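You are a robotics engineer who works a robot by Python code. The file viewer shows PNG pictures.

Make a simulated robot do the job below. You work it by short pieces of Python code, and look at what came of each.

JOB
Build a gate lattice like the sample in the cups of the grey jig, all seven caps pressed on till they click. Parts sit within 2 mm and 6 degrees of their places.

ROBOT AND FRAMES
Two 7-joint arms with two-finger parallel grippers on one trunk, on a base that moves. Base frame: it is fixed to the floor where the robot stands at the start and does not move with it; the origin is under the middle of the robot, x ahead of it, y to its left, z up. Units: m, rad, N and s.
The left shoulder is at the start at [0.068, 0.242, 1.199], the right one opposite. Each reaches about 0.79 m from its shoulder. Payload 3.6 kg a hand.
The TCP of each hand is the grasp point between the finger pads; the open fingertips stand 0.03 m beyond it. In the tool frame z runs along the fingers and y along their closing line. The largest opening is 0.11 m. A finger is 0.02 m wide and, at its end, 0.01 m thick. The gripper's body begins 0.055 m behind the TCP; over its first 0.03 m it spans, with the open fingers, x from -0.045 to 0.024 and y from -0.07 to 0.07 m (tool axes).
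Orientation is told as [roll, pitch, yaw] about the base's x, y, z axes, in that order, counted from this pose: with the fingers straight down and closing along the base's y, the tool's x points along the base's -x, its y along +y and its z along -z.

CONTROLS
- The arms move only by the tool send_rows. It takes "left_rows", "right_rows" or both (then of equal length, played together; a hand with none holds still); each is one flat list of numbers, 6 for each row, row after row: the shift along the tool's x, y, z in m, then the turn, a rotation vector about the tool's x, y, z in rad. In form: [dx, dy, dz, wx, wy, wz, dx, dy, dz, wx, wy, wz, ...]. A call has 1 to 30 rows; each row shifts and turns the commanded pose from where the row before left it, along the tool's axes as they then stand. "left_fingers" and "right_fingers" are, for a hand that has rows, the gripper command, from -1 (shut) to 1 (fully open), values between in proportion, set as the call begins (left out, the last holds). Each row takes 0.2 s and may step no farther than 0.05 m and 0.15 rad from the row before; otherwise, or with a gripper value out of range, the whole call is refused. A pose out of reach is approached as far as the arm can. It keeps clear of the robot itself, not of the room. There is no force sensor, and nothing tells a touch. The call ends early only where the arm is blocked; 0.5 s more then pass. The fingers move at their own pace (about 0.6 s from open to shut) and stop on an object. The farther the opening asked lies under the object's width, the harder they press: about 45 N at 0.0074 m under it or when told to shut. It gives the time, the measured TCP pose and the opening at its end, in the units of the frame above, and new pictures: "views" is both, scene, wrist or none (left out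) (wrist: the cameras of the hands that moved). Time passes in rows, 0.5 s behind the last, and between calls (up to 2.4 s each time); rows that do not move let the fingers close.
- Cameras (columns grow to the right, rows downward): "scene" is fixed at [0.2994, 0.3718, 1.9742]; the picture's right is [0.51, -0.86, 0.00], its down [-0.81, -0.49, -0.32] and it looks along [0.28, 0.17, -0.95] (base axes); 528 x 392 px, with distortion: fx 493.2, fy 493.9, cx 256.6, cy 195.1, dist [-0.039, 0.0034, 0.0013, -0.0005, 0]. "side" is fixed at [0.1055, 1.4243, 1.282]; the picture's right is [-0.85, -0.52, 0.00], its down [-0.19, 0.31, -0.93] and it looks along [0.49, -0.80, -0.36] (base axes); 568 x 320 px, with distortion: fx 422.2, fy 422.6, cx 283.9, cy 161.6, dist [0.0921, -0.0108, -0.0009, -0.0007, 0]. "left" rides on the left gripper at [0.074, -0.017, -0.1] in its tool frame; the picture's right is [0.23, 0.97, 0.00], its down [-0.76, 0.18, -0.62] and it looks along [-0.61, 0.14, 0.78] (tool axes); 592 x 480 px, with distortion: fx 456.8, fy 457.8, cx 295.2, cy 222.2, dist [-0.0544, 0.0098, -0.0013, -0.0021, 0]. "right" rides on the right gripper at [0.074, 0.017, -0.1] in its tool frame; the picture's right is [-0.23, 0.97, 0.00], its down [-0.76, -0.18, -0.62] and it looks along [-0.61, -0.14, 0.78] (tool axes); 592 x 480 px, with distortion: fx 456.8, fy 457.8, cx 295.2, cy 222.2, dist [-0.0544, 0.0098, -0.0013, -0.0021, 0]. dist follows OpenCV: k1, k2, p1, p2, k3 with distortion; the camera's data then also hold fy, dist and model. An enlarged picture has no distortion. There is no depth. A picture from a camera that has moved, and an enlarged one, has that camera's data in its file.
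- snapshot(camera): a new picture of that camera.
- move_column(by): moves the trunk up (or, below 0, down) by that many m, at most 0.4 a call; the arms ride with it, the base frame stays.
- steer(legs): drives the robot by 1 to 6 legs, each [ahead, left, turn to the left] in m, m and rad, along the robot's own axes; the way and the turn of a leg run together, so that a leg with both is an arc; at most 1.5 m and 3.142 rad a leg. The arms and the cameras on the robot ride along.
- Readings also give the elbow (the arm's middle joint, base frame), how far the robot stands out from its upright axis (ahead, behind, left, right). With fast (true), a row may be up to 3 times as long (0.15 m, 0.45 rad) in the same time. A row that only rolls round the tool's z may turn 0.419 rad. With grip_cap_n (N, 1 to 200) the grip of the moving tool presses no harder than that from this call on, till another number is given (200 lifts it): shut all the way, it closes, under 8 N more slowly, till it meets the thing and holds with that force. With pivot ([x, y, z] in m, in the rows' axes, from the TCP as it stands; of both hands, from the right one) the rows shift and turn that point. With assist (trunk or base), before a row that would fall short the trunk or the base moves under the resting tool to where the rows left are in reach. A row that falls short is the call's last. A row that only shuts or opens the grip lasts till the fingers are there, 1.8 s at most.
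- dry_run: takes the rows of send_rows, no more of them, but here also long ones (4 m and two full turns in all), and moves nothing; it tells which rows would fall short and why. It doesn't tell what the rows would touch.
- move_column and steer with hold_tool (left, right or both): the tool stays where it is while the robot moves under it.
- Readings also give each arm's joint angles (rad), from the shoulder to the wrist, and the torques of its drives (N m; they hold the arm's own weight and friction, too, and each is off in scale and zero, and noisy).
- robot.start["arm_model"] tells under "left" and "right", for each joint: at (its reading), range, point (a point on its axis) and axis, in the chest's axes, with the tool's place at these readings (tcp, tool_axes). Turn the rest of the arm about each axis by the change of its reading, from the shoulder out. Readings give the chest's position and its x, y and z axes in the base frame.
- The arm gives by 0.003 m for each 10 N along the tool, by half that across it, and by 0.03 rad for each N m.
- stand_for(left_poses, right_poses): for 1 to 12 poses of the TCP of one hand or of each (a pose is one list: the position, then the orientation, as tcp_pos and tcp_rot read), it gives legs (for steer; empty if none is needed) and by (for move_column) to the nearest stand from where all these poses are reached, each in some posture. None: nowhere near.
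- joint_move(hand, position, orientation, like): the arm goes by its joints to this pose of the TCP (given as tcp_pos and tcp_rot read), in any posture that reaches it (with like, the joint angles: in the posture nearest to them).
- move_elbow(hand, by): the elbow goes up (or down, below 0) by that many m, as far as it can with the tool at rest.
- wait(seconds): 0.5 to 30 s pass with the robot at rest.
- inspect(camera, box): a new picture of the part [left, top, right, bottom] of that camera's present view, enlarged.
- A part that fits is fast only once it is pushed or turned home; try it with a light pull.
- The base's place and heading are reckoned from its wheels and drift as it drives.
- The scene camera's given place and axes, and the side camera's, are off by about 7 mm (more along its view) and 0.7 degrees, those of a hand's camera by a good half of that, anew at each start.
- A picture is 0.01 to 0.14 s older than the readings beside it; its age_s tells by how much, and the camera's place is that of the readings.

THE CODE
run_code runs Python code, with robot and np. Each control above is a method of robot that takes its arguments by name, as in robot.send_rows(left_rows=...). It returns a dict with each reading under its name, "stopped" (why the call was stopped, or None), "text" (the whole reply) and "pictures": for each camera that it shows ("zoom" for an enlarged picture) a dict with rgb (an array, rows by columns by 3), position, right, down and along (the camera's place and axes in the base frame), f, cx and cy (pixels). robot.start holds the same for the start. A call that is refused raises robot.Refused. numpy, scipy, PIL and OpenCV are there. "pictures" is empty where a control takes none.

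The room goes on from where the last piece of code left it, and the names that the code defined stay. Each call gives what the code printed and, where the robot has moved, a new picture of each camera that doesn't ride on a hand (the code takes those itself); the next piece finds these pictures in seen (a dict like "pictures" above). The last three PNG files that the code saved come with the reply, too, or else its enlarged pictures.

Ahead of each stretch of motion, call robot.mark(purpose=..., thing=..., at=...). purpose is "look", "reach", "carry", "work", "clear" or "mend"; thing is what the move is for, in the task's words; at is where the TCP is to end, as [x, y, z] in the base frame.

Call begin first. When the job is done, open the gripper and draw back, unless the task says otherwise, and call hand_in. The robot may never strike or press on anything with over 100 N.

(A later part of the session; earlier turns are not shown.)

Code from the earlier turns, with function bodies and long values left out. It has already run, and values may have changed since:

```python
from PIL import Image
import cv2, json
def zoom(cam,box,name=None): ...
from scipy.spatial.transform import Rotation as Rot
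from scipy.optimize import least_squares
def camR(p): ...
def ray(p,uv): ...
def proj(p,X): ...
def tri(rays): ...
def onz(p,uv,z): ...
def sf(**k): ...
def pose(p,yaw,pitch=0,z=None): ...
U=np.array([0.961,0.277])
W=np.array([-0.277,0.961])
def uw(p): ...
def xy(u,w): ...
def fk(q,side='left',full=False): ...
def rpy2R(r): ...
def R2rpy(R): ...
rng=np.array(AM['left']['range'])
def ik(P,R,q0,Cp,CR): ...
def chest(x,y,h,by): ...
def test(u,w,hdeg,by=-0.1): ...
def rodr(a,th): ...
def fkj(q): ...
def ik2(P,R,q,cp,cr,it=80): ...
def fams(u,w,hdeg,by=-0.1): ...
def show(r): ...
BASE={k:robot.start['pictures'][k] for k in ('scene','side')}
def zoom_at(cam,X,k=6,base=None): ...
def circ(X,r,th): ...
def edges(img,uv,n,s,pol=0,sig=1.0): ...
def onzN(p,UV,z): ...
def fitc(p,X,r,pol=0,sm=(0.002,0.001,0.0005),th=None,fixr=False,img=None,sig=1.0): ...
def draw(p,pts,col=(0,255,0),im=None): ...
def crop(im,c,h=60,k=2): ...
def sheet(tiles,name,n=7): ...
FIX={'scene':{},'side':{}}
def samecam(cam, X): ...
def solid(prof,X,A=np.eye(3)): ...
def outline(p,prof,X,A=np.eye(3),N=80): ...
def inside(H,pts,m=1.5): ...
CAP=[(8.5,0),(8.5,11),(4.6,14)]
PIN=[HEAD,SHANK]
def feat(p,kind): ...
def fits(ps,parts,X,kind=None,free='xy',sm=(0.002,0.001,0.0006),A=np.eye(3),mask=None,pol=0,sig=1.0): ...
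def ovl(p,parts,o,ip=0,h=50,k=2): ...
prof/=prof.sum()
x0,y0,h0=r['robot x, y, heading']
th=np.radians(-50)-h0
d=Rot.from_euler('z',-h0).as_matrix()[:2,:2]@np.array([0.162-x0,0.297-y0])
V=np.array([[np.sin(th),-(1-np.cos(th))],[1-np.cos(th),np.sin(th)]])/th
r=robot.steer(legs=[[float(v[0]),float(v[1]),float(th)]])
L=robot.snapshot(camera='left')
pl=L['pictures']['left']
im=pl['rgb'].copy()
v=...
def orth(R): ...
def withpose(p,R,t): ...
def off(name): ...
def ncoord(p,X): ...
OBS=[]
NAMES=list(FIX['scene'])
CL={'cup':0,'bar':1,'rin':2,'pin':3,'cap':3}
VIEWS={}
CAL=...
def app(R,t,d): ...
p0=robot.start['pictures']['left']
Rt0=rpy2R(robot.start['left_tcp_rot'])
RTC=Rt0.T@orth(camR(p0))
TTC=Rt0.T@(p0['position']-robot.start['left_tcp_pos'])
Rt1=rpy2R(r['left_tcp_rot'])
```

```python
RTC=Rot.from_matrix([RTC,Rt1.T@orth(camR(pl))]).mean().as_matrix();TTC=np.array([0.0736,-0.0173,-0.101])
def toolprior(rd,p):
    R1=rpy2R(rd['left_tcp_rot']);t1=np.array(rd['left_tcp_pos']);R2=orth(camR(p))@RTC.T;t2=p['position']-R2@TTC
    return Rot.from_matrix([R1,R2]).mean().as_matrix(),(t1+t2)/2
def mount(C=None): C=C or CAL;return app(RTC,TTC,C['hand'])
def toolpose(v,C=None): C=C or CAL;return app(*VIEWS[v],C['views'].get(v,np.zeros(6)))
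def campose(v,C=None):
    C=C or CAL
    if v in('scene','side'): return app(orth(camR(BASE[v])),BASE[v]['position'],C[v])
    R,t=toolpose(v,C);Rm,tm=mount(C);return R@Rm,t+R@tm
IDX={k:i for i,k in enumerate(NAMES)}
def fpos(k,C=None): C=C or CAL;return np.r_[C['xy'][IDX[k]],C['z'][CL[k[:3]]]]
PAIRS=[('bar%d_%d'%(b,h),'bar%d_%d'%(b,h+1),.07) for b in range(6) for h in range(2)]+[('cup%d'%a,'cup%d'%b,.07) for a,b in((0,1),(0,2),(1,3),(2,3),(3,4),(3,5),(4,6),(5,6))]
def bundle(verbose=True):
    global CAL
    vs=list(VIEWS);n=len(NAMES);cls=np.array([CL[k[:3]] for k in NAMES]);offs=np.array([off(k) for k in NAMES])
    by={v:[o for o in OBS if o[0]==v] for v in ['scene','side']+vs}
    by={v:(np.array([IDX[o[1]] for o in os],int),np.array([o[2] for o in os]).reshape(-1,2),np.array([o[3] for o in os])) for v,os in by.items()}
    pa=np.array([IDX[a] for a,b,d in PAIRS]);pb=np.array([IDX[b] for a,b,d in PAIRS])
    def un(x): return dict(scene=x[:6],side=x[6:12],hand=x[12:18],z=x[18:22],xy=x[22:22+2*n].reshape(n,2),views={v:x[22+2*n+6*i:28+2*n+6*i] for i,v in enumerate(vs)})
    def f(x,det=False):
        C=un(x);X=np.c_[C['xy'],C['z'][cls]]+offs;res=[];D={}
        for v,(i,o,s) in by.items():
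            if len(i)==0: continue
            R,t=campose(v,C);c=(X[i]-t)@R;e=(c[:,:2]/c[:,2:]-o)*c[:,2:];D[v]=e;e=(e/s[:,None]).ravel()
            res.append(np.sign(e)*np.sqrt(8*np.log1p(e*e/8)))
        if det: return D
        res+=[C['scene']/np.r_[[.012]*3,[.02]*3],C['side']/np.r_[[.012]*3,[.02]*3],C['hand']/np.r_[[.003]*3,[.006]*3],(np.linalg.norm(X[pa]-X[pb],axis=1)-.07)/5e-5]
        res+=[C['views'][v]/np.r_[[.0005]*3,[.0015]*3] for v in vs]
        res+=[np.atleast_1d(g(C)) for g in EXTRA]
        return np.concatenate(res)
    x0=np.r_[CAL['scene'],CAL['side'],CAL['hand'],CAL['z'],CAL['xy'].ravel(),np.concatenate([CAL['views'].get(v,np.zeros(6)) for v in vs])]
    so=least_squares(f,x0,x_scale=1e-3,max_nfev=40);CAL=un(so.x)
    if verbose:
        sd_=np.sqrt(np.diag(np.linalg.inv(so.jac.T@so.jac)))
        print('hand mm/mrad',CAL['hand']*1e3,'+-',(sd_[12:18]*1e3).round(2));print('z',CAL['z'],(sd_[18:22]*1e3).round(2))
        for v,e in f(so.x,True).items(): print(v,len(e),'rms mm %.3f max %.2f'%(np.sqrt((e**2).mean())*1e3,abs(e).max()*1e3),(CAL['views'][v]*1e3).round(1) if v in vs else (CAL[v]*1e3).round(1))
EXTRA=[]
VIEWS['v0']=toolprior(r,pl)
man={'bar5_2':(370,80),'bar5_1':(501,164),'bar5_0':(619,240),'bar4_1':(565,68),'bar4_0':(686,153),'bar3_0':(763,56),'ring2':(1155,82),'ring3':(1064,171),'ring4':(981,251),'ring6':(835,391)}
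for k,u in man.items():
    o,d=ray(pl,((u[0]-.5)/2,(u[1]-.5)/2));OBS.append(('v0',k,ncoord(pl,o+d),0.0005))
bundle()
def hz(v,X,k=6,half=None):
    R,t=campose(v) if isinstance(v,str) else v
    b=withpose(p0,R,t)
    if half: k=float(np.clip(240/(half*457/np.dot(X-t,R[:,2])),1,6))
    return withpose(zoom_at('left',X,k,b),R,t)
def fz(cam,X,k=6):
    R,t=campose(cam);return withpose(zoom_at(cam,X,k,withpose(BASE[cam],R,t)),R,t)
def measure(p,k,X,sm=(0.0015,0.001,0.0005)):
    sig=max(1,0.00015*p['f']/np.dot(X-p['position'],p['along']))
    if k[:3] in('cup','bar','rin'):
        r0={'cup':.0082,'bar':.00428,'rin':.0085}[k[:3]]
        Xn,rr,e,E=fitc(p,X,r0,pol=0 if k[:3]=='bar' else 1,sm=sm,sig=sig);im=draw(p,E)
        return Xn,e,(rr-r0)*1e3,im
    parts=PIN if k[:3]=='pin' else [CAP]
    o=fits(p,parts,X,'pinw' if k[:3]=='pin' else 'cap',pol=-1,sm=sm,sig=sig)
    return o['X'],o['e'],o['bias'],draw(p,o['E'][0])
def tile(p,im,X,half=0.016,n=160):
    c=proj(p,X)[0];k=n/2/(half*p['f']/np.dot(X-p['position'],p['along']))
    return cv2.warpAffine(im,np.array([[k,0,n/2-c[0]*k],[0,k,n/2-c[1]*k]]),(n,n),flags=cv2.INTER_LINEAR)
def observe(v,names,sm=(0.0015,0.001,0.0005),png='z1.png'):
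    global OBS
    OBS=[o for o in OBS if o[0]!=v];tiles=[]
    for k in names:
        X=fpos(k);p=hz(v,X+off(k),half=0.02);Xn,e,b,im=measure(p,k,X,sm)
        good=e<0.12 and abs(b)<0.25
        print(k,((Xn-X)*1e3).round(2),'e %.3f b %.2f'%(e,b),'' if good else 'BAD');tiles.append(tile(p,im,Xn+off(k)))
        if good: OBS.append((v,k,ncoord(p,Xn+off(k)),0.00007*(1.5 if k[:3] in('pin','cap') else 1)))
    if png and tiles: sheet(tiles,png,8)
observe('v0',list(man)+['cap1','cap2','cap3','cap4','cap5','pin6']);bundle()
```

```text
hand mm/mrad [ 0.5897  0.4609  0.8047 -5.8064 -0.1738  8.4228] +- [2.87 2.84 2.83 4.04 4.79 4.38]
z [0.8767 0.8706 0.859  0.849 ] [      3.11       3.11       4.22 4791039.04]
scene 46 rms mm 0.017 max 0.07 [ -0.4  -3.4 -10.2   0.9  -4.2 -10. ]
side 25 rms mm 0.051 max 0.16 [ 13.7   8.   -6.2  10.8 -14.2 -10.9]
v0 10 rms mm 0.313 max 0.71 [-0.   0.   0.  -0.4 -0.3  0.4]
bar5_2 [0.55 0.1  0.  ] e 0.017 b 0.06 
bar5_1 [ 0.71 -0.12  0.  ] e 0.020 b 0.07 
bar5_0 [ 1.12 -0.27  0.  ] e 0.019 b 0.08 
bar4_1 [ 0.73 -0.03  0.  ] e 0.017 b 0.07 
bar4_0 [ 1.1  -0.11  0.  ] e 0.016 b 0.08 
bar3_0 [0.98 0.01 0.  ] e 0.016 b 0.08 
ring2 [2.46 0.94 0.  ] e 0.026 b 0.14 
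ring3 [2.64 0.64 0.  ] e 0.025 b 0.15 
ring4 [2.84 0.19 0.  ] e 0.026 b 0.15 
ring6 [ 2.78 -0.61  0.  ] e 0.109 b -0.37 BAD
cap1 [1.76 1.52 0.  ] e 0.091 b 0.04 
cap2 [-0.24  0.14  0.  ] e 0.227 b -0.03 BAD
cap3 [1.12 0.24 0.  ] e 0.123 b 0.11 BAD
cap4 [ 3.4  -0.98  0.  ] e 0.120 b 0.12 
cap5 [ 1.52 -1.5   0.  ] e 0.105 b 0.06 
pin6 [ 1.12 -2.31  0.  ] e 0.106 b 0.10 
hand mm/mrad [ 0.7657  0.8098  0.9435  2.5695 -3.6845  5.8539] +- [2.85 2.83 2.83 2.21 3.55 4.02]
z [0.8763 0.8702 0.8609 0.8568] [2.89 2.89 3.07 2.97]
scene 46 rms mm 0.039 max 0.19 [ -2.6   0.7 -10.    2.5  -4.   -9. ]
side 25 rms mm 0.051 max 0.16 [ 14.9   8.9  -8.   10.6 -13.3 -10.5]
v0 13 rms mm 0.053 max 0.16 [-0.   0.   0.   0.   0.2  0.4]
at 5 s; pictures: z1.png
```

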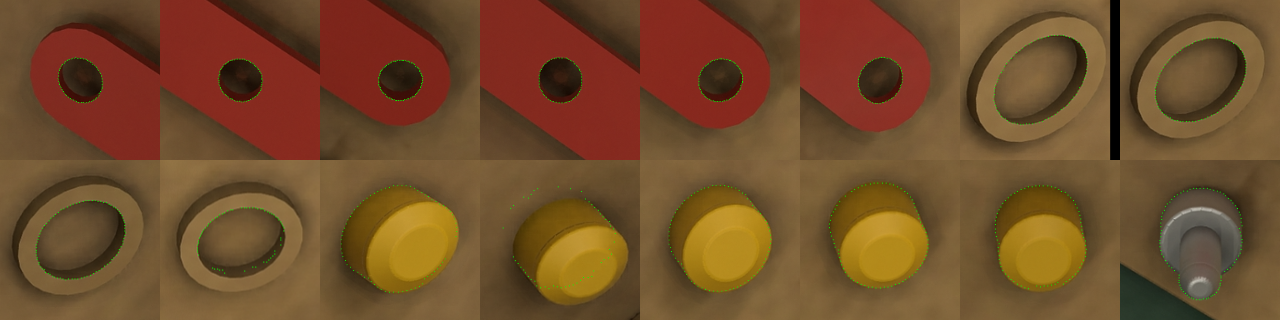

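```python
observe('v0',list(man)+['cap1','cap2','cap3','cap4','cap5','pin6'],png=None);bundle()
Rm,tm=mount();tl=[];ZF=[]
def tz(X,k=6):  # hand-camera zoom, posed in the tool frame
    Rm,tm=mount();return withpose(zoom_at('left',X,k,withpose(p0,Rm,tm)),Rm,tm)
for s in(-1,1):
    p=tz(np.array([0,s*.057,.024]),3.5);im=p['rgb'].copy();ZF.append(p)
    for X in([.01,s*.0549,.03],[-.01,s*.0549,.03],[.01,s*.0649,.03],[.01,s*.0549,.02],[-.01,s*.0549,.02],[.01,s*.0549,.01],[-.01,s*.0549,.01]):
        u=proj(p,X)[0];cv2.circle(im,(int(round(u[0])),int(round(u[1]))),2,(255,0,255),-1);print(X,u.round(1))
    tl.append(im)
Image.fromarray(np.hstack(tl)).save('z1.png')
R,t=toolpose('v0');p=fz('side',t+R@np.array([0,0,0.01]),6);im=p['rgb'].copy();ZS=p
for s in(-1,1):
    for X in([.01,s*.0549,.03],[-.01,s*.0549,.03],[.01,s*.0649,.03],[-.01,s*.0649,.03]):
        u=proj(p,t+R@X)[0];cv2.circle(im,(int(round(u[0])),int(round(u[1]))),1,(255,0,255),-1)
Image.fromarray(cv2.resize(im,None,fx=2,fy=2,interpolation=cv2.INTER_CUBIC)).save('z2.png')
```

```text
bar5_2 [-0.   -0.03  0.  ] e 0.017 b 0.06 
bar5_1 [-0.02 -0.04  0.  ] e 0.019 b 0.06 
bar5_0 [-0.08  0.07  0.  ] e 0.019 b 0.06 
bar4_1 [ 0.   -0.01  0.  ] e 0.016 b 0.06 
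bar4_0 [ 0.   -0.03  0.  ] e 0.019 b 0.06 
bar3_0 [0.01 0.02 0.  ] e 0.019 b 0.06 
ring2 [0.05 0.05 0.  ] e 0.020 b 0.03 
ring3 [-0.01  0.06  0.  ] e 0.019 b 0.03 
ring4 [-0.03  0.04  0.  ] e 0.019 b 0.02 
ring6 [-0.04 -0.02  0.  ] e 0.018 b 0.03 
cap1 [0.38 0.16 0.  ] e 0.112 b 0.08 
cap2 [-0.07 -0.02  0.  ] e 0.088 b 0.00 
cap3 [ 0.04 -0.    0.  ] e 0.083 b 0.06 
cap4 [-0.18  0.04  0.  ] e 0.098 b 0.07 
cap5 [ 0.27 -0.11  0.  ] e 0.087 b 0.06 
pin6 [0.1 0.  0. ] e 0.062 b -0.03 
hand mm/mrad [ 0.7381  0.7565  0.9534  1.4839 -3.6821  5.7677] +- [2.85 2.83 2.83 1.93 3.48 4.  ]
z [0.8765 0.8704 0.8611 0.857 ] [2.89 2.89 3.   2.97]
scene 46 rms mm 0.025 max 0.10 [ -2.6   0.1 -10.3   2.2  -3.7  -9.1]
side 25 rms mm 0.050 max 0.16 [ 14.8   8.7  -7.7  10.7 -13.3 -10.5]
v0 16 rms mm 0.022 max 0.06 [-0.   0.   0.   0.   0.1  0.4]
[0.01, -0.0549, 0.03] [343.2 114.5]
[-0.01, -0.0549, 0.03] [345.7 313.6]
[0.01, -0.0649, 0.03] [223.9  89.9]
[0.01, -0.0549, 0.02] [306.9 162. ]
[-0.01, -0.0549, 0.02] [312.6 368.1]
[0.01, -0.0549, 0.01] [265.8 215.8]
[-0.01, -0.0549, 0.01] [275.6 429.2]
[0.01, 0.0549, 0.03] [298.4 120.9]
[-0.01, 0.0549, 0.03] [213.4 283.5]
[0.01, 0.0649, 0.03] [393.1 140.4]
[0.01, 0.0549, 0.02] [330.1 176.6]
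[-0.01, 0.0549, 0.02] [238.3 343.1]
[0.01, 0.0549, 0.01] [365.5 238.8]
[-0.01, 0.0549, 0.01] [265.9 409.1]
at 5 s; pictures: z1.png, z2.png
```

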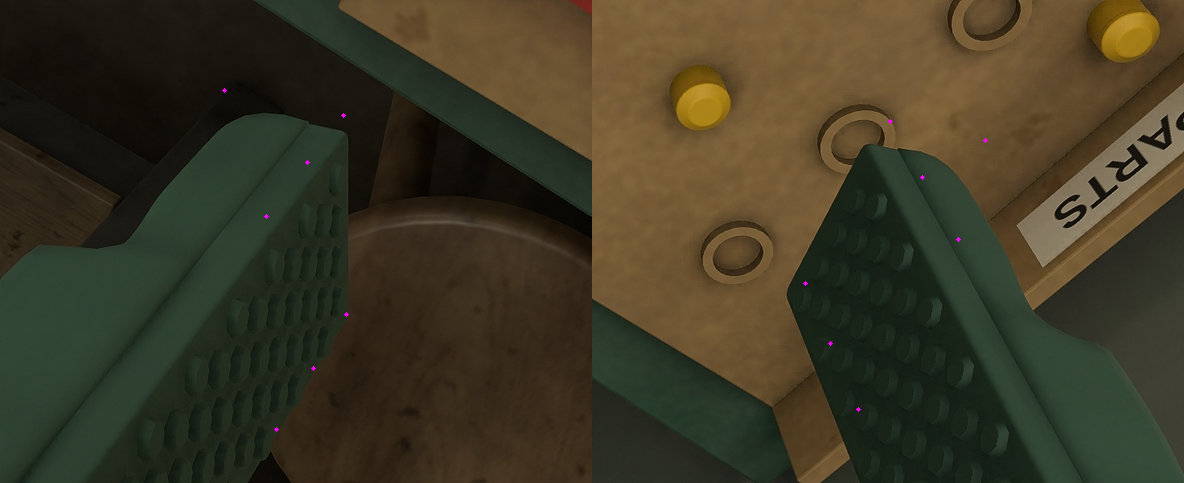

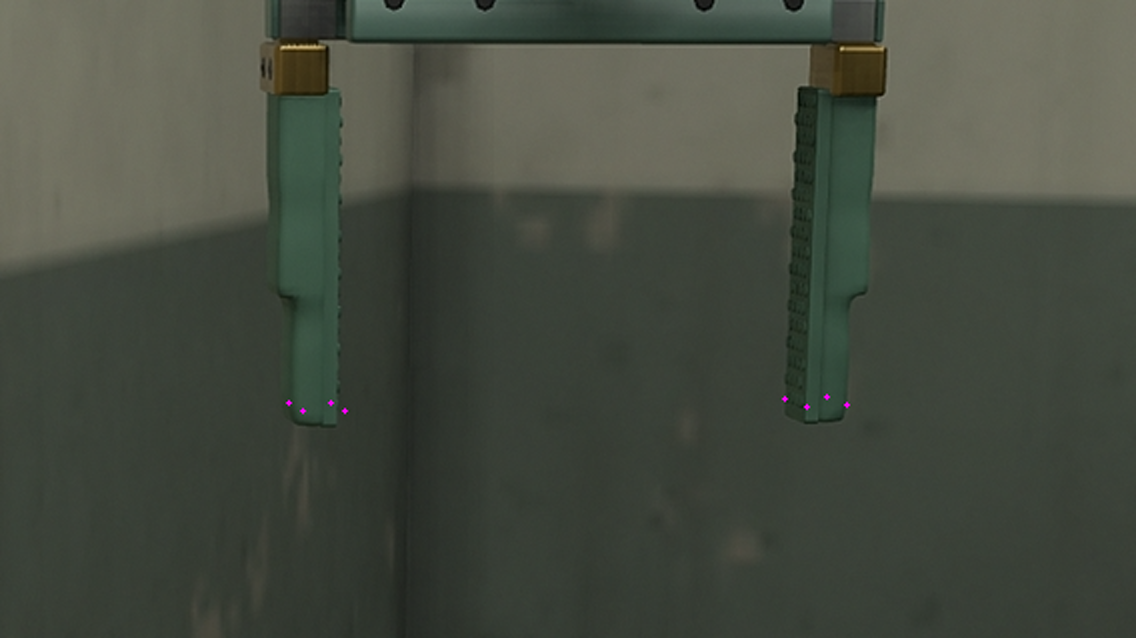

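```python
def pixn(p,uv): return np.array([(uv[0]-p['cx'])/p['f'],(uv[1]-p['cy'])/p['f']])
FO=[(pixn(ZF[0],(347,131)),[.009,-.0557,.03]),(pixn(ZF[0],(347,315)),[-.009,-.0557,.03]),(pixn(ZF[1],(273,143)),[.009,.0557,.03]),(pixn(ZF[1],(194,293)),[-.009,.0557,.03])]
SO=[(pixn(ZS,((336-.5)/2,(426-.5)/2)),[.009,.0557,.03]),(pixn(ZS,((806-.5)/2,(422-.5)/2)),[.009,-.0557,.03]),(pixn(ZS,((786-.5)/2,(415-.5)/2)),[-.009,-.0557,.03])]
def ex1(C):
    Rm,tm=mount(C);o=[]
    for n,X in FO: c=(np.array(X)-tm)@Rm;o+=list((c[:2]/c[2]-n)*c[2]/.0004)
    return np.array(o)
def ex2(C):
    Rc,tc=campose('side',C);R,t=toolpose('v0',C);o=[]
    for n,X in SO: c=(t+R@X-tc)@Rc;o+=list((c[:2]/c[2]-n)*c[2]/.0006)
    return np.array(o)
EXTRA=[ex1,ex2];bundle();print(ex1(CAL)*.4,ex2(CAL)*.6)
for k in NAMES:
    if k[:3] in('pin','cup'): print(k,fpos(k))
```

```text
hand mm/mrad [ 1.2056  0.4673 -4.2703  1.7087  0.8437 -0.676 ] +- [0.48 0.35 0.36 1.83 2.57 2.45]
z [0.8804 0.8743 0.8649 0.8609] [0.61 0.59 0.86 0.82]
scene 46 rms mm 0.025 max 0.11 [ -3.8   0.8 -14.8   2.   -6.1 -16.2]
side 25 rms mm 0.050 max 0.16 [ 24.6   6.5 -12.9  10.7 -20.4 -13.2]
v0 16 rms mm 0.023 max 0.07 [-0.   0.   0.  -0.4 -0.   0.7]
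[-0.0752  0.749  -0.0399 -0.3601 -0.2016  0.2372  0.362  -0.8059] [ 0.4147 -0.148  -0.3709 -0.1642  0.0411 -0.2443]
cup0 [0.4677 0.9388 0.8804]
cup1 [0.5291 0.9053 0.8804]
cup2 [0.4342 0.8773 0.8804]
cup3 [0.4957 0.8438 0.8804]
cup4 [0.5572 0.8104 0.8804]
cup5 [0.4623 0.7823 0.8804]
cup6 [0.5238 0.7488 0.8804]
pin0 [0.9126 0.6278 0.8609]
pin1 [0.7831 0.5895 0.8609]
pin2 [0.8132 0.5384 0.8609]
pin3 [0.7299 0.6143 0.8609]
pin4 [0.6443 0.5768 0.8609]
pin5 [1.0061 0.3314 0.8609]
pin6 [0.8189 0.2349 0.8609]
at 5 s; pictures: none, as the robot has not moved
```

```python
cp=np.array(r['chest position']);cr=orth(np.array(r['chest axes']).T);qs=np.array(r['left_joint angles'])
Pg=np.r_[fpos('pin4')[:2],1.0];Rg=rpy2R([0,0,np.radians(19)])
QS=[]
for q in ([2.0,0.4,1.6,2.27,-1.25,-1.52,-1.03],[2.01,0.41,1.6,2.27,1.01,1.52,1.23]):
    q,e,m,el=ik2(Pg,Rg,q,cp,cr);print(q,e,m,el);QS.append(q)
    for s in np.linspace(0,1,9):
        p,R,J,ps=fkj(qs+(q-qs)*s);print('   ',(cr@p+cp).round(2),'dir',(cr@R[:,2]).round(2),'elbow',(cr@ps[3]+cp).round(2))
def rows_between(P0,R0_,poses):
    out=[]
    for P,R in poses:
        out+=list(R0_.T@(P-P0))+list(Rot.from_matrix(R0_.T@R).as_rotvec());P0,R0_=P,R
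    return [float(v) for v in out]
Pn,Rn=np.array(r['left_tcp_pos']),rpy2R(r['left_tcp_rot'])
seq=[('pin4',19,0,.905),('cup6',-29,0,.91),('cup0',-29,0,.91),('cup0',61,0,.91),('cup6',61,0,.91),('cup3',45,-.3,.91)]
print(robot.dry_run(left_rows=rows_between(Pn,Rn,[(np.r_[fpos(k)[:2],z],rpy2R([0,pt,np.radians(y)])) for k,y,pt,z in seq]))['text'])
```

```text
[ 1.94    0.4092  1.6281  2.2788 -1.1745 -1.5699 -1.024 ] 3.707259379179857e-16 0.8106224839344139 [0.6845 0.299  1.2603]
    [0.69 0.33 1.19] dir [ 0.  0. -1.] elbow [0.54 0.58 1.42]
    [0.75 0.3  1.28] dir [ 0.51 -0.24 -0.82] elbow [0.56 0.62 1.36]
    [0.76 0.31 1.42] dir [ 0.85 -0.46 -0.27] elbow [0.59 0.63 1.3 ]
    [0.72 0.42 1.56] dir [ 0.87 -0.31  0.38] elbow [0.62 0.61 1.24]
    [0.66 0.6  1.59] dir [0.69 0.22 0.69] elbow [0.66 0.57 1.2 ]
    [0.62 0.76 1.48] dir [0.5  0.76 0.42] elbow [0.69 0.51 1.18]
    [0.63 0.82 1.27] dir [ 0.41  0.88 -0.23] elbow [0.71 0.44 1.19]
    [0.65 0.73 1.09] dir [ 0.3   0.51 -0.81] elbow [0.71 0.37 1.21]
    [0.64 0.58 1.  ] dir [-0. -0. -1.] elbow [0.68 0.3  1.26]
[1.9345 0.4086 1.6278 2.2787 1.0397 1.5769 1.1879] 3.5172785367549533e-16 0.8100601942960042 [0.6846 0.2986 1.2589]
    [0.69 0.33 1.19] dir [ 0.  0. -1.] elbow [0.54 0.58 1.42]
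    [0.68 0.23 1.29] dir [ 0.19 -0.62 -0.76] elbow [0.56 0.61 1.36]
    [0.63 0.21 1.45] dir [ 0.13 -0.98 -0.12] elbow [0.59 0.63 1.3 ]
    [0.53 0.32 1.59] dir [-0.16 -0.81  0.57] elbow [0.62 0.61 1.24]
    [0.44 0.53 1.62] dir [-0.5  -0.15  0.85] elbow [0.66 0.57 1.2 ]
    [0.41 0.73 1.5 ] dir [-0.64  0.56  0.53] elbow [0.69 0.51 1.18]
    [0.46 0.81 1.29] dir [-0.49  0.86 -0.16] elbow [0.71 0.44 1.18]
    [0.56 0.75 1.09] dir [-0.19  0.59 -0.78] elbow [0.71 0.37 1.21]
    [0.64 0.58 1.  ] dir [-0.  0. -1.] elbow [0.68 0.3  1.26]
left hand would fall short: row 6 (row 6: joint 2, 5 at its end (1 is at the shoulder); short by 0.018 m and 0.07 rad; another posture of the arm reaches the last pose; with assist the robot looks for a place from which the rows are in reach)
at 5 s; pictures: scene, side
```

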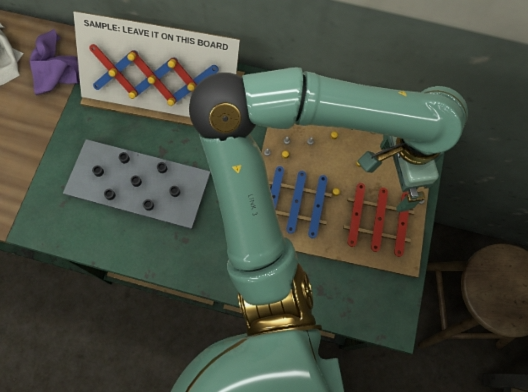

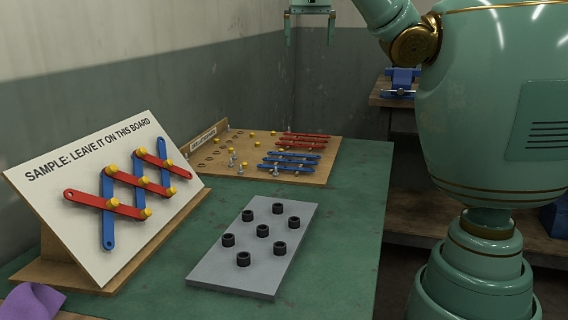

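```python
def dr(seq,P=None,R=None):
    t=robot.dry_run(left_rows=rows_between(Pn if P is None else P,Rn if R is None else R,[(np.r_[fpos(k)[:2],z],rpy2R([0,pt,np.radians(y)])) for k,y,pt,z in seq]))['text'];return t[:170]
for k,y,pt in [('pin0',19,0),('pin0',19,-.15),('pin5',19,-.15),('pin5',19,-.2),('pin5',19,-.25),('pin5',5,-.2),('cap2',19,0),('pin6',19,0),('bar5_1',19,0),('bar2_1',19,0),('bar0_1',19,0)]:
    print(k,y,pt,dr([('pin4',19,0,.95),('cup3',19,0,.95),(k,y,pt,.96),(k,y,pt,.895),(k,y,pt,.96)]))
for c in ('cup0','cup1','cup4','cup6','cup5'):
    for y,pt in [(19,0),(19,-.2),(-20,-.2)]:
        print(c,y,pt,dr([('pin4',19,0,.95),(c,y,pt,.96),(c,y,pt,.895)]))
q=qs
for k,y,pt in [('pin4',19,0),('pin0',19,-.15),('pin5',19,-.22),('cap2',19,0),('pin6',19,0),('bar5_1',19,0),('bar2_1',19,0),('bar0_1',19,0),('cup6',19,0),('cup5',19,0),('cup4',19,0),('cup3',19,0),('cup2',19,0),('cup0',19,0),('cup1',19,-.22),('cup4',19,-.22),('cup4',-20,-.22)]:
    q,e,m,el=ik2(np.r_[fpos(k)[:2],.91],rpy2R([0,pt,np.radians(y)]),q,cp,cr);print(k,y,pt,'err %.3f m %.2f'%(e,m),q.round(2),el.round(2))
```

```text
pin0 19 0 left hand would fall short: row 2 (row 2: joint 2, 5 at its end (1 is at the shoulder); short by 0.023 m and 0.0 rad; another posture of the arm reaches the last pose; wi
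pin0 19 -0.15 left hand would fall short: row 2 (row 2: joint 2, 5 at its end (1 is at the shoulder); short by 0.023 m and 0.0 rad; another posture of the arm reaches the last pose; wi
pin5 19 -0.15 left hand would fall short: row 2, 4, 5 (row 2: joint 2, 5 at its end (1 is at the shoulder); short by 0.023 m and 0.0 rad; another posture of the arm reaches the last po
pin5 19 -0.2 left hand would fall short: row 2, 4, 5 (row 2: joint 2, 5 at its end (1 is at the shoulder); short by 0.023 m and 0.0 rad; another posture of the arm reaches the last po
pin5 19 -0.25 left hand would fall short: row 2, 4 (row 2: joint 2, 5 at its end (1 is at the shoulder); short by 0.023 m and 0.0 rad; another posture of the arm reaches the last pose;
pin5 5 -0.2 left hand would fall short: row 2, 4 (row 2: joint 2, 5 at its end (1 is at the shoulder); short by 0.023 m and 0.0 rad; another posture of the arm reaches the last pose;
cap2 19 0 left hand would fall short: row 2 (row 2: joint 2, 5 at its end (1 is at the shoulder); short by 0.023 m and 0.0 rad; another posture of the arm reaches the last pose; wi
pin6 19 0 left hand would fall short: row 2 (row 2: joint 2, 5 at its end (1 is at the shoulder); short by 0.023 m and 0.0 rad; another posture of the arm reaches the last pose; wi
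bar5_1 19 0 left hand would fall short: row 2 (row 2: joint 2, 5 at its end (1 is at the shoulder); short by 0.023 m and 0.0 rad; another posture of the arm reaches the last pose; wi
bar2_1 19 0 left hand would fall short: row 2 (row 2: joint 2, 5 at its end (1 is at the shoulder); short by 0.023 m and 0.0 rad; another posture of the arm reaches the last pose; wi
bar0_1 19 0 left hand would fall short: row 2 (row 2: joint 2, 5 at its end (1 is at the shoulder); short by 0.023 m and 0.0 rad; another posture of the arm reaches the last pose; wi
cup0 19 0 left hand would fall short: row 2 (row 2: joint 2, 5 at its end (1 is at the shoulder); short by 0.101 m and 0.0 rad; another posture of the arm reaches the last pose; wi
cup0 19 -0.2 left hand would fall short: row 2, 3 (row 2: joint 2, 5 at its end (1 is at the shoulder); short by 0.191 m and 0.105 rad; another posture of the arm reaches the last pos
cup0 -20 -0.2 left hand would fall short: row 2, 3 (row 2: joint 2, 5 at its end (1 is at the shoulder); short by 0.211 m and 0.367 rad; another posture of the arm reaches the last pos
cup1 19 0 every row is in reach
cup1 19 -0.2 left hand would fall short: row 2, 3 (row 2: joint 2, 5 at its end (1 is at the shoulder); short by 0.097 m and 0.07 rad; another posture of the arm reaches the last pose
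cup1 -20 -0.2 left hand would fall short: row 2, 3 (row 2: joint 2, 5 at its end (1 is at the shoulder); short by 0.125 m and 0.262 rad; another posture of the arm reaches the last pos
cup4 19 0 every row is in reach
cup4 19 -0.2 left hand would fall short: row 2 (row 2: joint 2, 5 at its end (1 is at the shoulder); short by 0.038 m and 0.035 rad; another posture of the arm reaches the last pose; 
cup4 -20 -0.2 left hand would fall short: row 2, 3 (row 2: joint 2, 5 at its end (1 is at the shoulder); short by 0.072 m and 0.209 rad; another posture of the arm reaches the last pos
cup6 19 0 left hand would fall short: row 2 (row 2: joint 2, 5 at its end (1 is at the shoulder); short by 0.008 m and 0.0 rad; another posture of the arm reaches the last pose; wi
cup6 19 -0.2 left hand would fall short: row 2, 3 (row 2: joint 2, 5 at its end (1 is at the shoulder); short by 0.064 m and 0.052 rad; another posture of the arm reaches the last pos
cup6 -20 -0.2 left hand would fall short: row 2, 3 (row 2: joint 2, 5 at its end (1 is at the shoulder); short by 0.082 m and 0.279 rad; another posture of the arm reaches the last pos
cup5 19 0 left hand would fall short: row 2, 3 (row 2: joint 2, 5 at its end (1 is at the shoulder); short by 0.092 m and 0.0 rad; another posture of the arm reaches the last pose;
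cup5 19 -0.2 left hand would fall short: row 2, 3 (row 2: joint 2, 5 at its end (1 is at the shoulder); short by 0.127 m and 0.105 rad; another posture of the arm reaches the last pos
cup5 -20 -0.2 left hand would fall short: row 2, 3 (row 2: joint 2, 5 at its end (1 is at the shoulder); short by 0.143 m and 0.367 rad; another posture of the arm reaches the last pos
pin4 19 0 err 0.000 m 0.28 [ 0.66  2.29 -1.65  2.22  1.79 -0.54  1.17] [0.53 0.64 1.36]
pin0 19 -0.15 err 0.000 m 0.63 [ 0.95  1.74 -1.44  1.07  2.24 -1.14  0.77] [0.62 0.62 1.22]
pin5 19 -0.22 err 0.000 m 1.24 [ 1.28  0.98 -1.07  0.65  1.62 -1.58  1.3 ] [0.7  0.42 1.13]
cap2 19 0 err 0.000 m 0.86 [ 1.04  1.3  -0.98  0.85  2.   -1.71  1.21] [0.68 0.52 1.15]
pin6 19 0 err 0.000 m 0.93 [ 1.24  1.2  -1.27  1.57  1.93 -1.72  2.07] [0.69 0.49 1.14]
bar5_1 19 0 err 0.000 m 0.71 [ 1.26  1.33 -1.38  1.93  1.88 -1.66  2.29] [0.68 0.52 1.16]
bar2_1 19 0 err 0.000 m 0.58 [ 1.    1.99 -1.47  2.31  1.7  -1.15  1.89] [0.57 0.65 1.27]
bar0_1 19 0 err 0.000 m 0.30 [ 0.73  2.26 -1.61  2.31  1.64 -0.66  1.45] [0.53 0.65 1.34]
cup6 19 0 err 0.000 m 0.04 [ 0.89  2.52 -2.27  1.96  2.46 -0.43 -0.1 ] [0.43 0.67 1.36]
cup5 19 0 err 0.022 m 0.00 [ 0.96  2.57 -2.44  1.89  2.64 -0.44 -0.43] [0.4  0.67 1.35]
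cup4 19 0 err 0.000 m 0.05 [ 1.1   2.51 -2.23  1.65  2.5  -0.74 -0.06] [0.41 0.69 1.32]
cup3 19 0 err 0.013 m 0.00 [ 1.13  2.57 -2.37  1.58  2.63 -0.74 -0.32] [0.39 0.69 1.32]
cup2 19 0 err 0.038 m 0.00 [ 1.17  2.57 -2.52  1.46  2.83 -0.77 -0.6 ] [0.38 0.7  1.31]
cup0 19 0 err 0.035 m 0.00 [ 1.46  2.57 -2.33  1.04  2.63 -1.16 -0.39] [0.37 0.71 1.24]
cup1 19 -0.22 err 0.038 m 0.00 [ 1.33  2.57 -2.33  1.33  2.69 -0.76 -0.49] [0.38 0.71 1.27]
cup4 19 -0.22 err 0.013 m 0.00 [ 1.09  2.57 -2.29  1.77  2.52 -0.4  -0.29] [0.4  0.69 1.33]
cup4 -20 -0.22 err 0.031 m 0.00 [ 1.19  2.57 -2.28  1.64  2.71 -0.67 -1.06] [0.39 0.7  1.3 ]
at 5 s; pictures: scene, side
```

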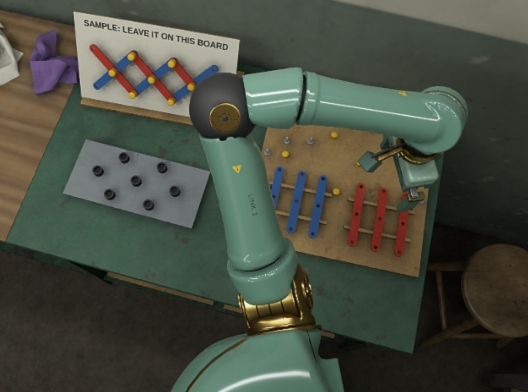

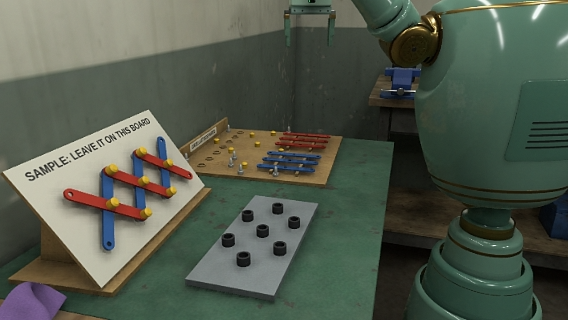

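```python
def sim(qa,qb,show=False):
    Ps=[];Es=[];Ds=[]
    for s in np.linspace(0,1,21):
        p,R,J,ps=fkj(qa+(qb-qa)*s);Ps.append(cr@p+cp);Es.append(cr@ps[3]+cp);Ds.append(cr@R[:,2])
    Ps=np.array(Ps);d=Ps[-1]-Ps[0];tt=np.clip((Ps-Ps[0])@d/max(d@d,1e-9),0,1);dev=np.linalg.norm(Ps-Ps[0]-tt[:,None]*d,axis=1)
    if show:
        for a,b,c in list(zip(Ps,Es,Ds))[::2]: print('   ',a.round(3),'uw',uw(a).round(3),'elbow',b.round(2),'dir',c.round(2))
    return 'dev %.3f minz %.3f maxu %.3f elz %.2f'%(dev.max(),Ps[:,2].min(),(Ps[:,:2]@U).max(),np.array(Es)[:,2].min())
QN=np.array([1.9,0.4,1.7,1.0,-1.3,-1.4,0.0])
for nm,PA,ptA,PB,ptB in [('a',[.93,.34,1.0],-.3,[.98,.325,.97],-.3),('b',[.9,.36,1.0],-.3,[.95,.33,.97],-.3),('c',[.88,.5,1.0],-.2,[.89,.6,.97],-.2),('d',[.93,.34,1.02],-.3,[.95,.33,1.0],-.3),('e',[.9,.34,1.02],-.15,[.97,.325,.98],-.3)]:
    qa,e,m,el=ik2(np.array(PA),rpy2R([0,ptA,.2]),np.array([1.28,.98,-1.07,.65,1.62,-1.58,1.3]),cp,cr)
    qb,e2,m2,el2=ik2(np.array(PB),rpy2R([0,ptB,.33]),QN,cp,cr)
    print(nm,qa.round(2),qb.round(2),'%.3f %.3f'%(e,e2),sim(qa,qb,nm=='b'),'| direct',sim(qs,qb))
```

```text
a [ 1.25  1.38 -1.08  1.46  1.77 -1.77  1.67] [ 1.68  0.15  1.7   1.1  -1.2  -1.35  0.31] 0.000 0.000 dev 0.403 minz 0.970 maxu 1.152 elz 1.17 | direct dev 0.485 minz 0.970 maxu 1.146 elz 1.13
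    [0.9  0.36 1.  ] uw [0.965 0.097] elbow [0.66 0.57 1.19] dir [ 0.29  0.06 -0.96]
    [0.96 0.29 1.12] uw [1.003 0.013] elbow [0.68 0.54 1.18] dir [ 0.63 -0.13 -0.77]
    [0.99  0.269 1.253] uw [ 1.026 -0.016] elbow [0.69 0.5  1.17] dir [ 0.85 -0.24 -0.48]
    [0.999 0.301 1.365] uw [1.043 0.013] elbow [0.7  0.46 1.17] dir [ 0.96 -0.21 -0.2 ]
    [1.001 0.372 1.428] uw [1.065 0.08 ] elbow [0.71 0.43 1.17] dir [ 1.   -0.06 -0.02]
    [1.007 0.452 1.429] uw [1.093 0.156] elbow [0.71 0.39 1.17] dir [ 0.99  0.12 -0.02]
    [1.017 0.512 1.371] uw [1.119 0.211] elbow [0.7  0.35 1.17] dir [ 0.95  0.26 -0.16]
    [1.026 0.53  1.274] uw [1.133 0.225] elbow [0.69 0.31 1.18] dir [ 0.86  0.3  -0.4 ]
    [1.023 0.499 1.161] uw [1.121 0.196] elbow [0.68 0.27 1.18] dir [ 0.72  0.26 -0.65]
    [0.999 0.426 1.055] uw [1.078 0.133] elbow [0.66 0.24 1.19] dir [ 0.51  0.17 -0.84]
    [0.95 0.33 0.97] uw [1.004 0.054] elbow [0.63 0.2  1.2 ] dir [ 0.28  0.1  -0.96]
b [ 1.16  1.51 -1.04  1.64  1.79 -1.73  1.73] [ 1.72  0.06  1.74  1.31 -1.2  -1.31  0.17] 0.000 0.000 dev 0.452 minz 0.970 maxu 1.133 elz 1.17 | direct dev 0.477 minz 0.970 maxu 1.125 elz 1.13
c [ 1.06  1.86 -1.16  1.62  1.99 -1.44  1.29] [ 1.78  0.59  1.75  1.4  -1.1  -1.46 -0.4 ] 0.000 0.000 dev 0.528 minz 0.970 maxu 1.079 elz 1.19 | direct dev 0.531 minz 0.970 maxu 1.044 elz 1.17
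d [ 1.3   1.38 -1.08  1.46  1.8  -1.85  1.69] [ 1.76  0.05  1.7   1.32 -1.22 -1.37  0.19] 0.000 0.000 dev 0.421 minz 1.000 maxu 1.125 elz 1.18 | direct dev 0.474 minz 1.000 maxu 1.122 elz 1.14
e [ 1.31  1.41 -1.07  1.48  2.   -1.96  1.74] [ 1.71  0.12  1.7   1.18 -1.21 -1.36  0.27] 0.000 0.000 dev 0.404 minz 0.980 maxu 1.141 elz 1.18 | direct dev 0.481 minz 0.980 maxu 1.139 elz 1.14
at 5 s; pictures: none, as the robot has not moved
```

```python
Pg=np.array([0.70,0.43,1.05]);Rg=rpy2R([0,0,np.radians(19)])
qg,e,m,el=ik2(Pg,Rg,QS[0],cp,cr);print(qg,e,m,el)
robot.mark(purpose='reach',thing='first pin',at=Pg.tolist())
try:
    r=robot.joint_move(hand='left',position=Pg.tolist(),orientation=[0,0,float(np.radians(19))],like=[float(v) for v in qg]);print(r['text'])
except robot.Refused as e: print('refused',e)
```

```text
[ 2.0052 -0.1245  1.6182  2.2619 -1.3017 -1.6463 -0.4276] 1.4029773532651115e-16 0.27694814872946516 [0.5844 0.1692 1.2893]
refused it found no way there; nothing moved
at 5 s; pictures: scene, side
```

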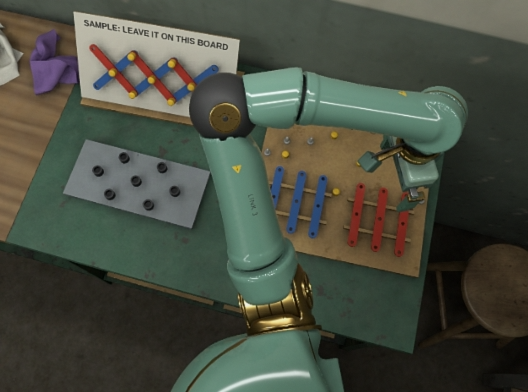

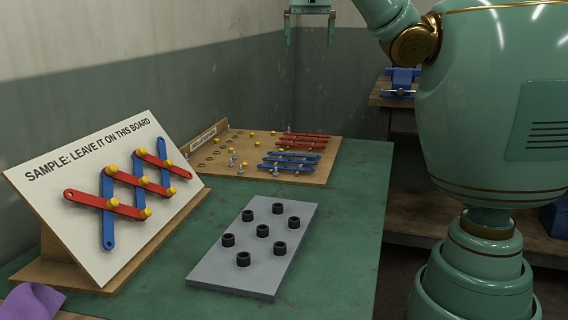

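```python
from scipy.optimize import minimize
def path(qa,qb,n=11):
    o=[fkj(qa+(qb-qa)*s) for s in np.linspace(0,1,n)]
    return np.array([cr@a[0]+cp for a in o]),np.array([cr@a[3][3]+cp for a in o]),np.array([cr@a[1][:,2] for a in o])
def devi(Ps):
    d=Ps[-1]-Ps[0];tt=np.clip((Ps-Ps[0])@d/max(d@d,1e-9),0,1);return np.linalg.norm(Ps-Ps[0]-tt[:,None]*d,axis=1).max()
def cost(qm,qb):
    c=0
    for a,b in((qs,qm),(qm,qb)):
        Ps,Es,Ds=path(a,b);c+=np.linalg.norm(np.diff(Ps,axis=0),axis=1).sum()+0.05*np.linalg.norm(np.diff(Ds,axis=0),axis=1).sum()
        c+=10*max(0,devi(Ps)-.15)+10*max(0,min(Ps[0,2],Ps[-1,2])-.03-Ps[:,2].min())+10*max(0,.965-Ps[:,2].min())+10*max(0,1.03-Es[:,2].min())+10*max(0,(Ps[:,:2]@U).max()-1.0)
        c+=10*np.max(np.maximum(0,np.minimum(np.minimum(Ps[:,:2]@W-.35,Ps[:,:2]@U-.83),1.15-Ps[:,2])))
    return c
PL={}
for nm,PB,pt in [('pin4',np.r_[fpos('pin4')[:2],.98],0),('pin2',np.r_[fpos('pin2')[:2],.98],0),('pin5',np.array([.93,.32,.98]),-.25)]:
    qb,e,m,el=ik2(PB,rpy2R([0,pt,.33]),QN,cp,cr)
    qm0,e,m,el=ik2(np.array([.88,.42,1.05]),rpy2R([0,-.6,0]),np.array([.7,.9,.2,1.4,.5,-1.9,.4]),cp,cr,it=10)
    so=minimize(cost,qm0,args=(qb,),method='Powell',bounds=list(zip(rng[:,0]+.2,rng[:,1]-.2)),options=dict(maxfev=1500))
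    so=minimize(cost,so.x if so.fun<cost(qm0,qb) else qm0,args=(qb,),method='Nelder-Mead',options=dict(maxfev=1500,adaptive=True))
    PL[nm]=(so.x,qb,PB,pt);print(nm,so.fun,so.x.round(2),qb.round(2));print(sim(qs,so.x,True));print(sim(so.x,qb,True))
```

```text
code28:19: OptimizeWarning: Initial guess is not within the specified bounds
  so=minimize(cost,qm0,args=(qb,),method='Powell',bounds=list(zip(rng[:,0]+.2,rng[:,1]-.2)),options=dict(maxfev=1500))
pin4 0.777292408223166 [ 1.09  0.02  0.7   2.35  1.51 -3.97 -3.22] [ 1.89  0.42  1.7   2.27 -1.11 -1.55 -1.05]
    [0.692 0.334 1.195] uw [0.757 0.129] elbow [0.54 0.58 1.42] dir [ 0.  0. -1.]
    [0.705 0.339 1.187] uw [0.771 0.131] elbow [0.57 0.6  1.36] dir [ 0.08  0.02 -1.  ]
    [0.728 0.336 1.187] uw [0.793 0.122] elbow [0.61 0.61 1.3 ] dir [ 0.23 -0.01 -0.97]
    [0.756 0.327 1.196] uw [0.817 0.105] elbow [0.64 0.6  1.24] dir [ 0.41 -0.08 -0.91]
    [0.784 0.318 1.214] uw [0.841 0.088] elbow [0.66 0.57 1.18] dir [ 0.58 -0.16 -0.8 ]
    [0.808 0.316 1.237] uw [0.863 0.08 ] elbow [0.67 0.53 1.13] dir [ 0.72 -0.22 -0.65]
    [0.826 0.324 1.255] uw [0.883 0.082] elbow [0.68 0.47 1.08] dir [ 0.83 -0.22 -0.51]
    [0.838 0.341 1.261] uw [0.9   0.095] elbow [0.67 0.41 1.05] dir [ 0.9  -0.15 -0.42]
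    [0.842 0.36  1.248] uw [0.909 0.113] elbow [0.66 0.34 1.03] dir [ 0.92 -0.05 -0.39]
    [0.836 0.374 1.219] uw [0.907 0.128] elbow [0.63 0.28 1.03] dir [ 0.89  0.06 -0.45]
    [0.819 0.378 1.179] uw [0.892 0.136] elbow [0.59 0.22 1.04] dir [ 0.82  0.16 -0.55]
dev 0.093 minz 1.179 maxu 0.910 elz 1.03
    [0.819 0.378 1.179] uw [0.892 0.136] elbow [0.59 0.22 1.04] dir [ 0.82  0.16 -0.55]
    [0.804 0.407 1.161] uw [0.886 0.169] elbow [0.61 0.22 1.06] dir [ 0.72  0.15 -0.68]
    [0.792 0.428 1.148] uw [0.88  0.192] elbow [0.62 0.22 1.08] dir [ 0.64  0.09 -0.76]
    [0.784 0.446 1.139] uw [0.877 0.212] elbow [0.64 0.23 1.1 ] dir [ 0.6   0.01 -0.8 ]
    [0.779 0.467 1.131] uw [0.878 0.233] elbow [0.65 0.23 1.12] dir [ 0.59 -0.04 -0.81]
    [0.774 0.492 1.119] uw [0.88  0.259] elbow [0.66 0.24 1.15] dir [ 0.58 -0.05 -0.81]
    [0.764 0.52  1.101] uw [0.878 0.288] elbow [0.67 0.25 1.17] dir [ 0.55 -0.03 -0.83]
    [0.746 0.546 1.074] uw [0.868 0.318] elbow [0.68 0.26 1.19] dir [ 0.48 -0.   -0.88]
    [0.718 0.565 1.042] uw [0.847 0.344] elbow [0.68 0.27 1.21] dir [ 0.36  0.02 -0.93]
    [0.683 0.575 1.009] uw [0.816 0.363] elbow [0.69 0.29 1.23] dir [ 0.19  0.01 -0.98]
    [0.644 0.577 0.98 ] uw [0.779 0.376] elbow [0.69 0.3  1.25] dir [-0.  0. -1.]
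dev 0.060 minz 0.980 maxu 0.892 elz 1.04
pin2 0.657667723159649 [  1.04   0.21   0.66   2.13   1.63  -3.83 -34.61] [ 1.85  0.38  1.74  1.7  -1.2  -1.6  -0.4 ]
    [0.692 0.334 1.195] uw [0.757 0.129] elbow [0.54 0.58 1.42] dir [ 0.  0. -1.]
    [0.708 0.34  1.191] uw [0.774 0.131] elbow [0.57 0.6  1.37] dir [ 0.08  0.02 -1.  ]
    [0.732 0.34  1.193] uw [0.798 0.124] elbow [0.6  0.61 1.31] dir [ 0.21 -0.01 -0.98]
    [0.762 0.335 1.201] uw [0.825 0.111] elbow [0.63 0.6  1.25] dir [ 0.36 -0.06 -0.93]
    [0.791 0.331 1.214] uw [0.852 0.099] elbow [0.65 0.58 1.2 ] dir [ 0.51 -0.13 -0.85]
    [0.819 0.33  1.229] uw [0.879 0.091] elbow [0.67 0.55 1.15] dir [ 0.64 -0.18 -0.74]
    [0.843 0.336 1.24 ] uw [0.903 0.089] elbow [0.68 0.5  1.1 ] dir [ 0.75 -0.19 -0.64]
    [0.861 0.346 1.242] uw [0.924 0.094] elbow [0.68 0.45 1.07] dir [ 0.82 -0.15 -0.56]
    [0.873 0.358 1.231] uw [0.938 0.102] elbow [0.67 0.39 1.04] dir [ 0.85 -0.08 -0.53]
    [0.877 0.365 1.207] uw [0.944 0.108] elbow [0.65 0.33 1.03] dir [ 0.84 -0.   -0.54]
    [0.871 0.365 1.174] uw [0.938 0.109] elbow [0.62 0.27 1.03] dir [ 0.79  0.08 -0.61]
dev 0.069 minz 1.174 maxu 0.944 elz 1.03
    [0.871 0.365 1.174] uw [0.938 0.109] elbow [0.62 0.27 1.03] dir [ 0.79  0.08 -0.61]
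    [0.863 0.398 1.156] uw [0.939 0.144] elbow [0.63 0.26 1.05] dir [ 0.68  0.08 -0.73]
    [0.855 0.421 1.141] uw [0.938 0.168] elbow [0.64 0.26 1.07] dir [ 0.58  0.04 -0.81]
    [0.851 0.439 1.128] uw [0.94  0.186] elbow [0.65 0.26 1.09] dir [ 0.51 -0.03 -0.86]
    [0.851 0.456 1.115] uw [0.944 0.203] elbow [0.66 0.26 1.11] dir [ 0.46 -0.1  -0.88]
    [0.851 0.474 1.099] uw [0.949 0.22 ] elbow [0.67 0.26 1.13] dir [ 0.43 -0.13 -0.89]
    [0.85  0.492 1.078] uw [0.953 0.238] elbow [0.67 0.27 1.15] dir [ 0.38 -0.14 -0.91]
    [0.844 0.509 1.053] uw [0.952 0.255] elbow [0.68 0.27 1.17] dir [ 0.31 -0.13 -0.94]
    [0.835 0.522 1.027] uw [0.947 0.271] elbow [0.68 0.28 1.19] dir [ 0.22 -0.1  -0.97]
    [0.823 0.532 1.001] uw [0.938 0.283] elbow [0.68 0.28 1.21] dir [ 0.11 -0.06 -0.99]
    [0.813 0.538 0.98 ] uw [0.931 0.292] elbow [0.68 0.29 1.23] dir [-0.  0. -1.]
dev 0.034 minz 0.980 maxu 0.953 elz 1.03
pin5 0.5391363167189189 [ 1.    0.35  0.63  1.75  1.92 -3.6   4.3 ] [ 1.76  0.01  1.76  1.37 -1.23 -1.36  0.18]
    [0.692 0.334 1.195] uw [0.757 0.129] elbow [0.54 0.58 1.42] dir [ 0.  0. -1.]
    [0.712 0.337 1.198] uw [0.777 0.127] elbow [0.57 0.6  1.37] dir [ 0.06 -0.02 -1.  ]
    [0.738 0.338 1.203] uw [0.803 0.121] elbow [0.6  0.61 1.32] dir [ 0.15 -0.06 -0.99]
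    [0.767 0.339 1.208] uw [0.831 0.113] elbow [0.62 0.6  1.27] dir [ 0.25 -0.12 -0.96]
    [0.798 0.339 1.212] uw [0.861 0.105] elbow [0.65 0.59 1.21] dir [ 0.34 -0.18 -0.92]
    [0.829 0.339 1.213] uw [0.89  0.097] elbow [0.66 0.56 1.16] dir [ 0.43 -0.23 -0.87]
    [0.858 0.34  1.207] uw [0.918 0.089] elbow [0.67 0.52 1.12] dir [ 0.5  -0.27 -0.82]
    [0.883 0.338 1.194] uw [0.942 0.08 ] elbow [0.68 0.47 1.08] dir [ 0.55 -0.28 -0.78]
    [0.903 0.33  1.171] uw [0.96  0.067] elbow [0.67 0.42 1.06] dir [ 0.57 -0.28 -0.77]
    [0.916 0.315 1.141] uw [0.968 0.049] elbow [0.66 0.36 1.04] dir [ 0.57 -0.27 -0.77]
    [0.92  0.289 1.106] uw [0.964 0.023] elbow [0.64 0.31 1.03] dir [ 0.54 -0.25 -0.8 ]
dev 0.079 minz 1.106 maxu 0.968 elz 1.03
    [0.92  0.289 1.106] uw [0.964 0.023] elbow [0.64 0.31 1.03] dir [ 0.54 -0.25 -0.8 ]
    [0.916 0.308 1.099] uw [0.966 0.042] elbow [0.64 0.29 1.04] dir [ 0.47 -0.27 -0.84]
    [0.915 0.317 1.091] uw [0.967 0.052] elbow [0.65 0.28 1.06] dir [ 0.41 -0.32 -0.85]
    [0.918 0.322 1.083] uw [0.971 0.055] elbow [0.65 0.26 1.08] dir [ 0.38 -0.37 -0.85]
    [0.924 0.325 1.072] uw [0.977 0.056] elbow [0.65 0.25 1.09] dir [ 0.36 -0.39 -0.84]
    [0.93  0.327 1.056] uw [0.984 0.057] elbow [0.65 0.24 1.11] dir [ 0.36 -0.39 -0.85]
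    [0.934 0.329 1.037] uw [0.989 0.058] elbow [0.65 0.23 1.13] dir [ 0.34 -0.34 -0.88]
    [0.935 0.331 1.016] uw [0.99  0.059] elbow [0.64 0.22 1.15] dir [ 0.31 -0.27 -0.91]
    [0.932 0.33  0.997] uw [0.987 0.059] elbow [0.64 0.21 1.17] dir [ 0.27 -0.17 -0.95]
    [0.929 0.327 0.984] uw [0.984 0.057] elbow [0.63 0.2  1.19] dir [ 0.24 -0.05 -0.97]
    [0.93 0.32 0.98] uw [0.982 0.05 ] elbow [0.62 0.19 1.21] dir [ 0.23  0.08 -0.97]
dev 0.027 minz 0.980 maxu 0.990 elz 1.03
at 5 s; pictures: none, as the robot has not moved
```

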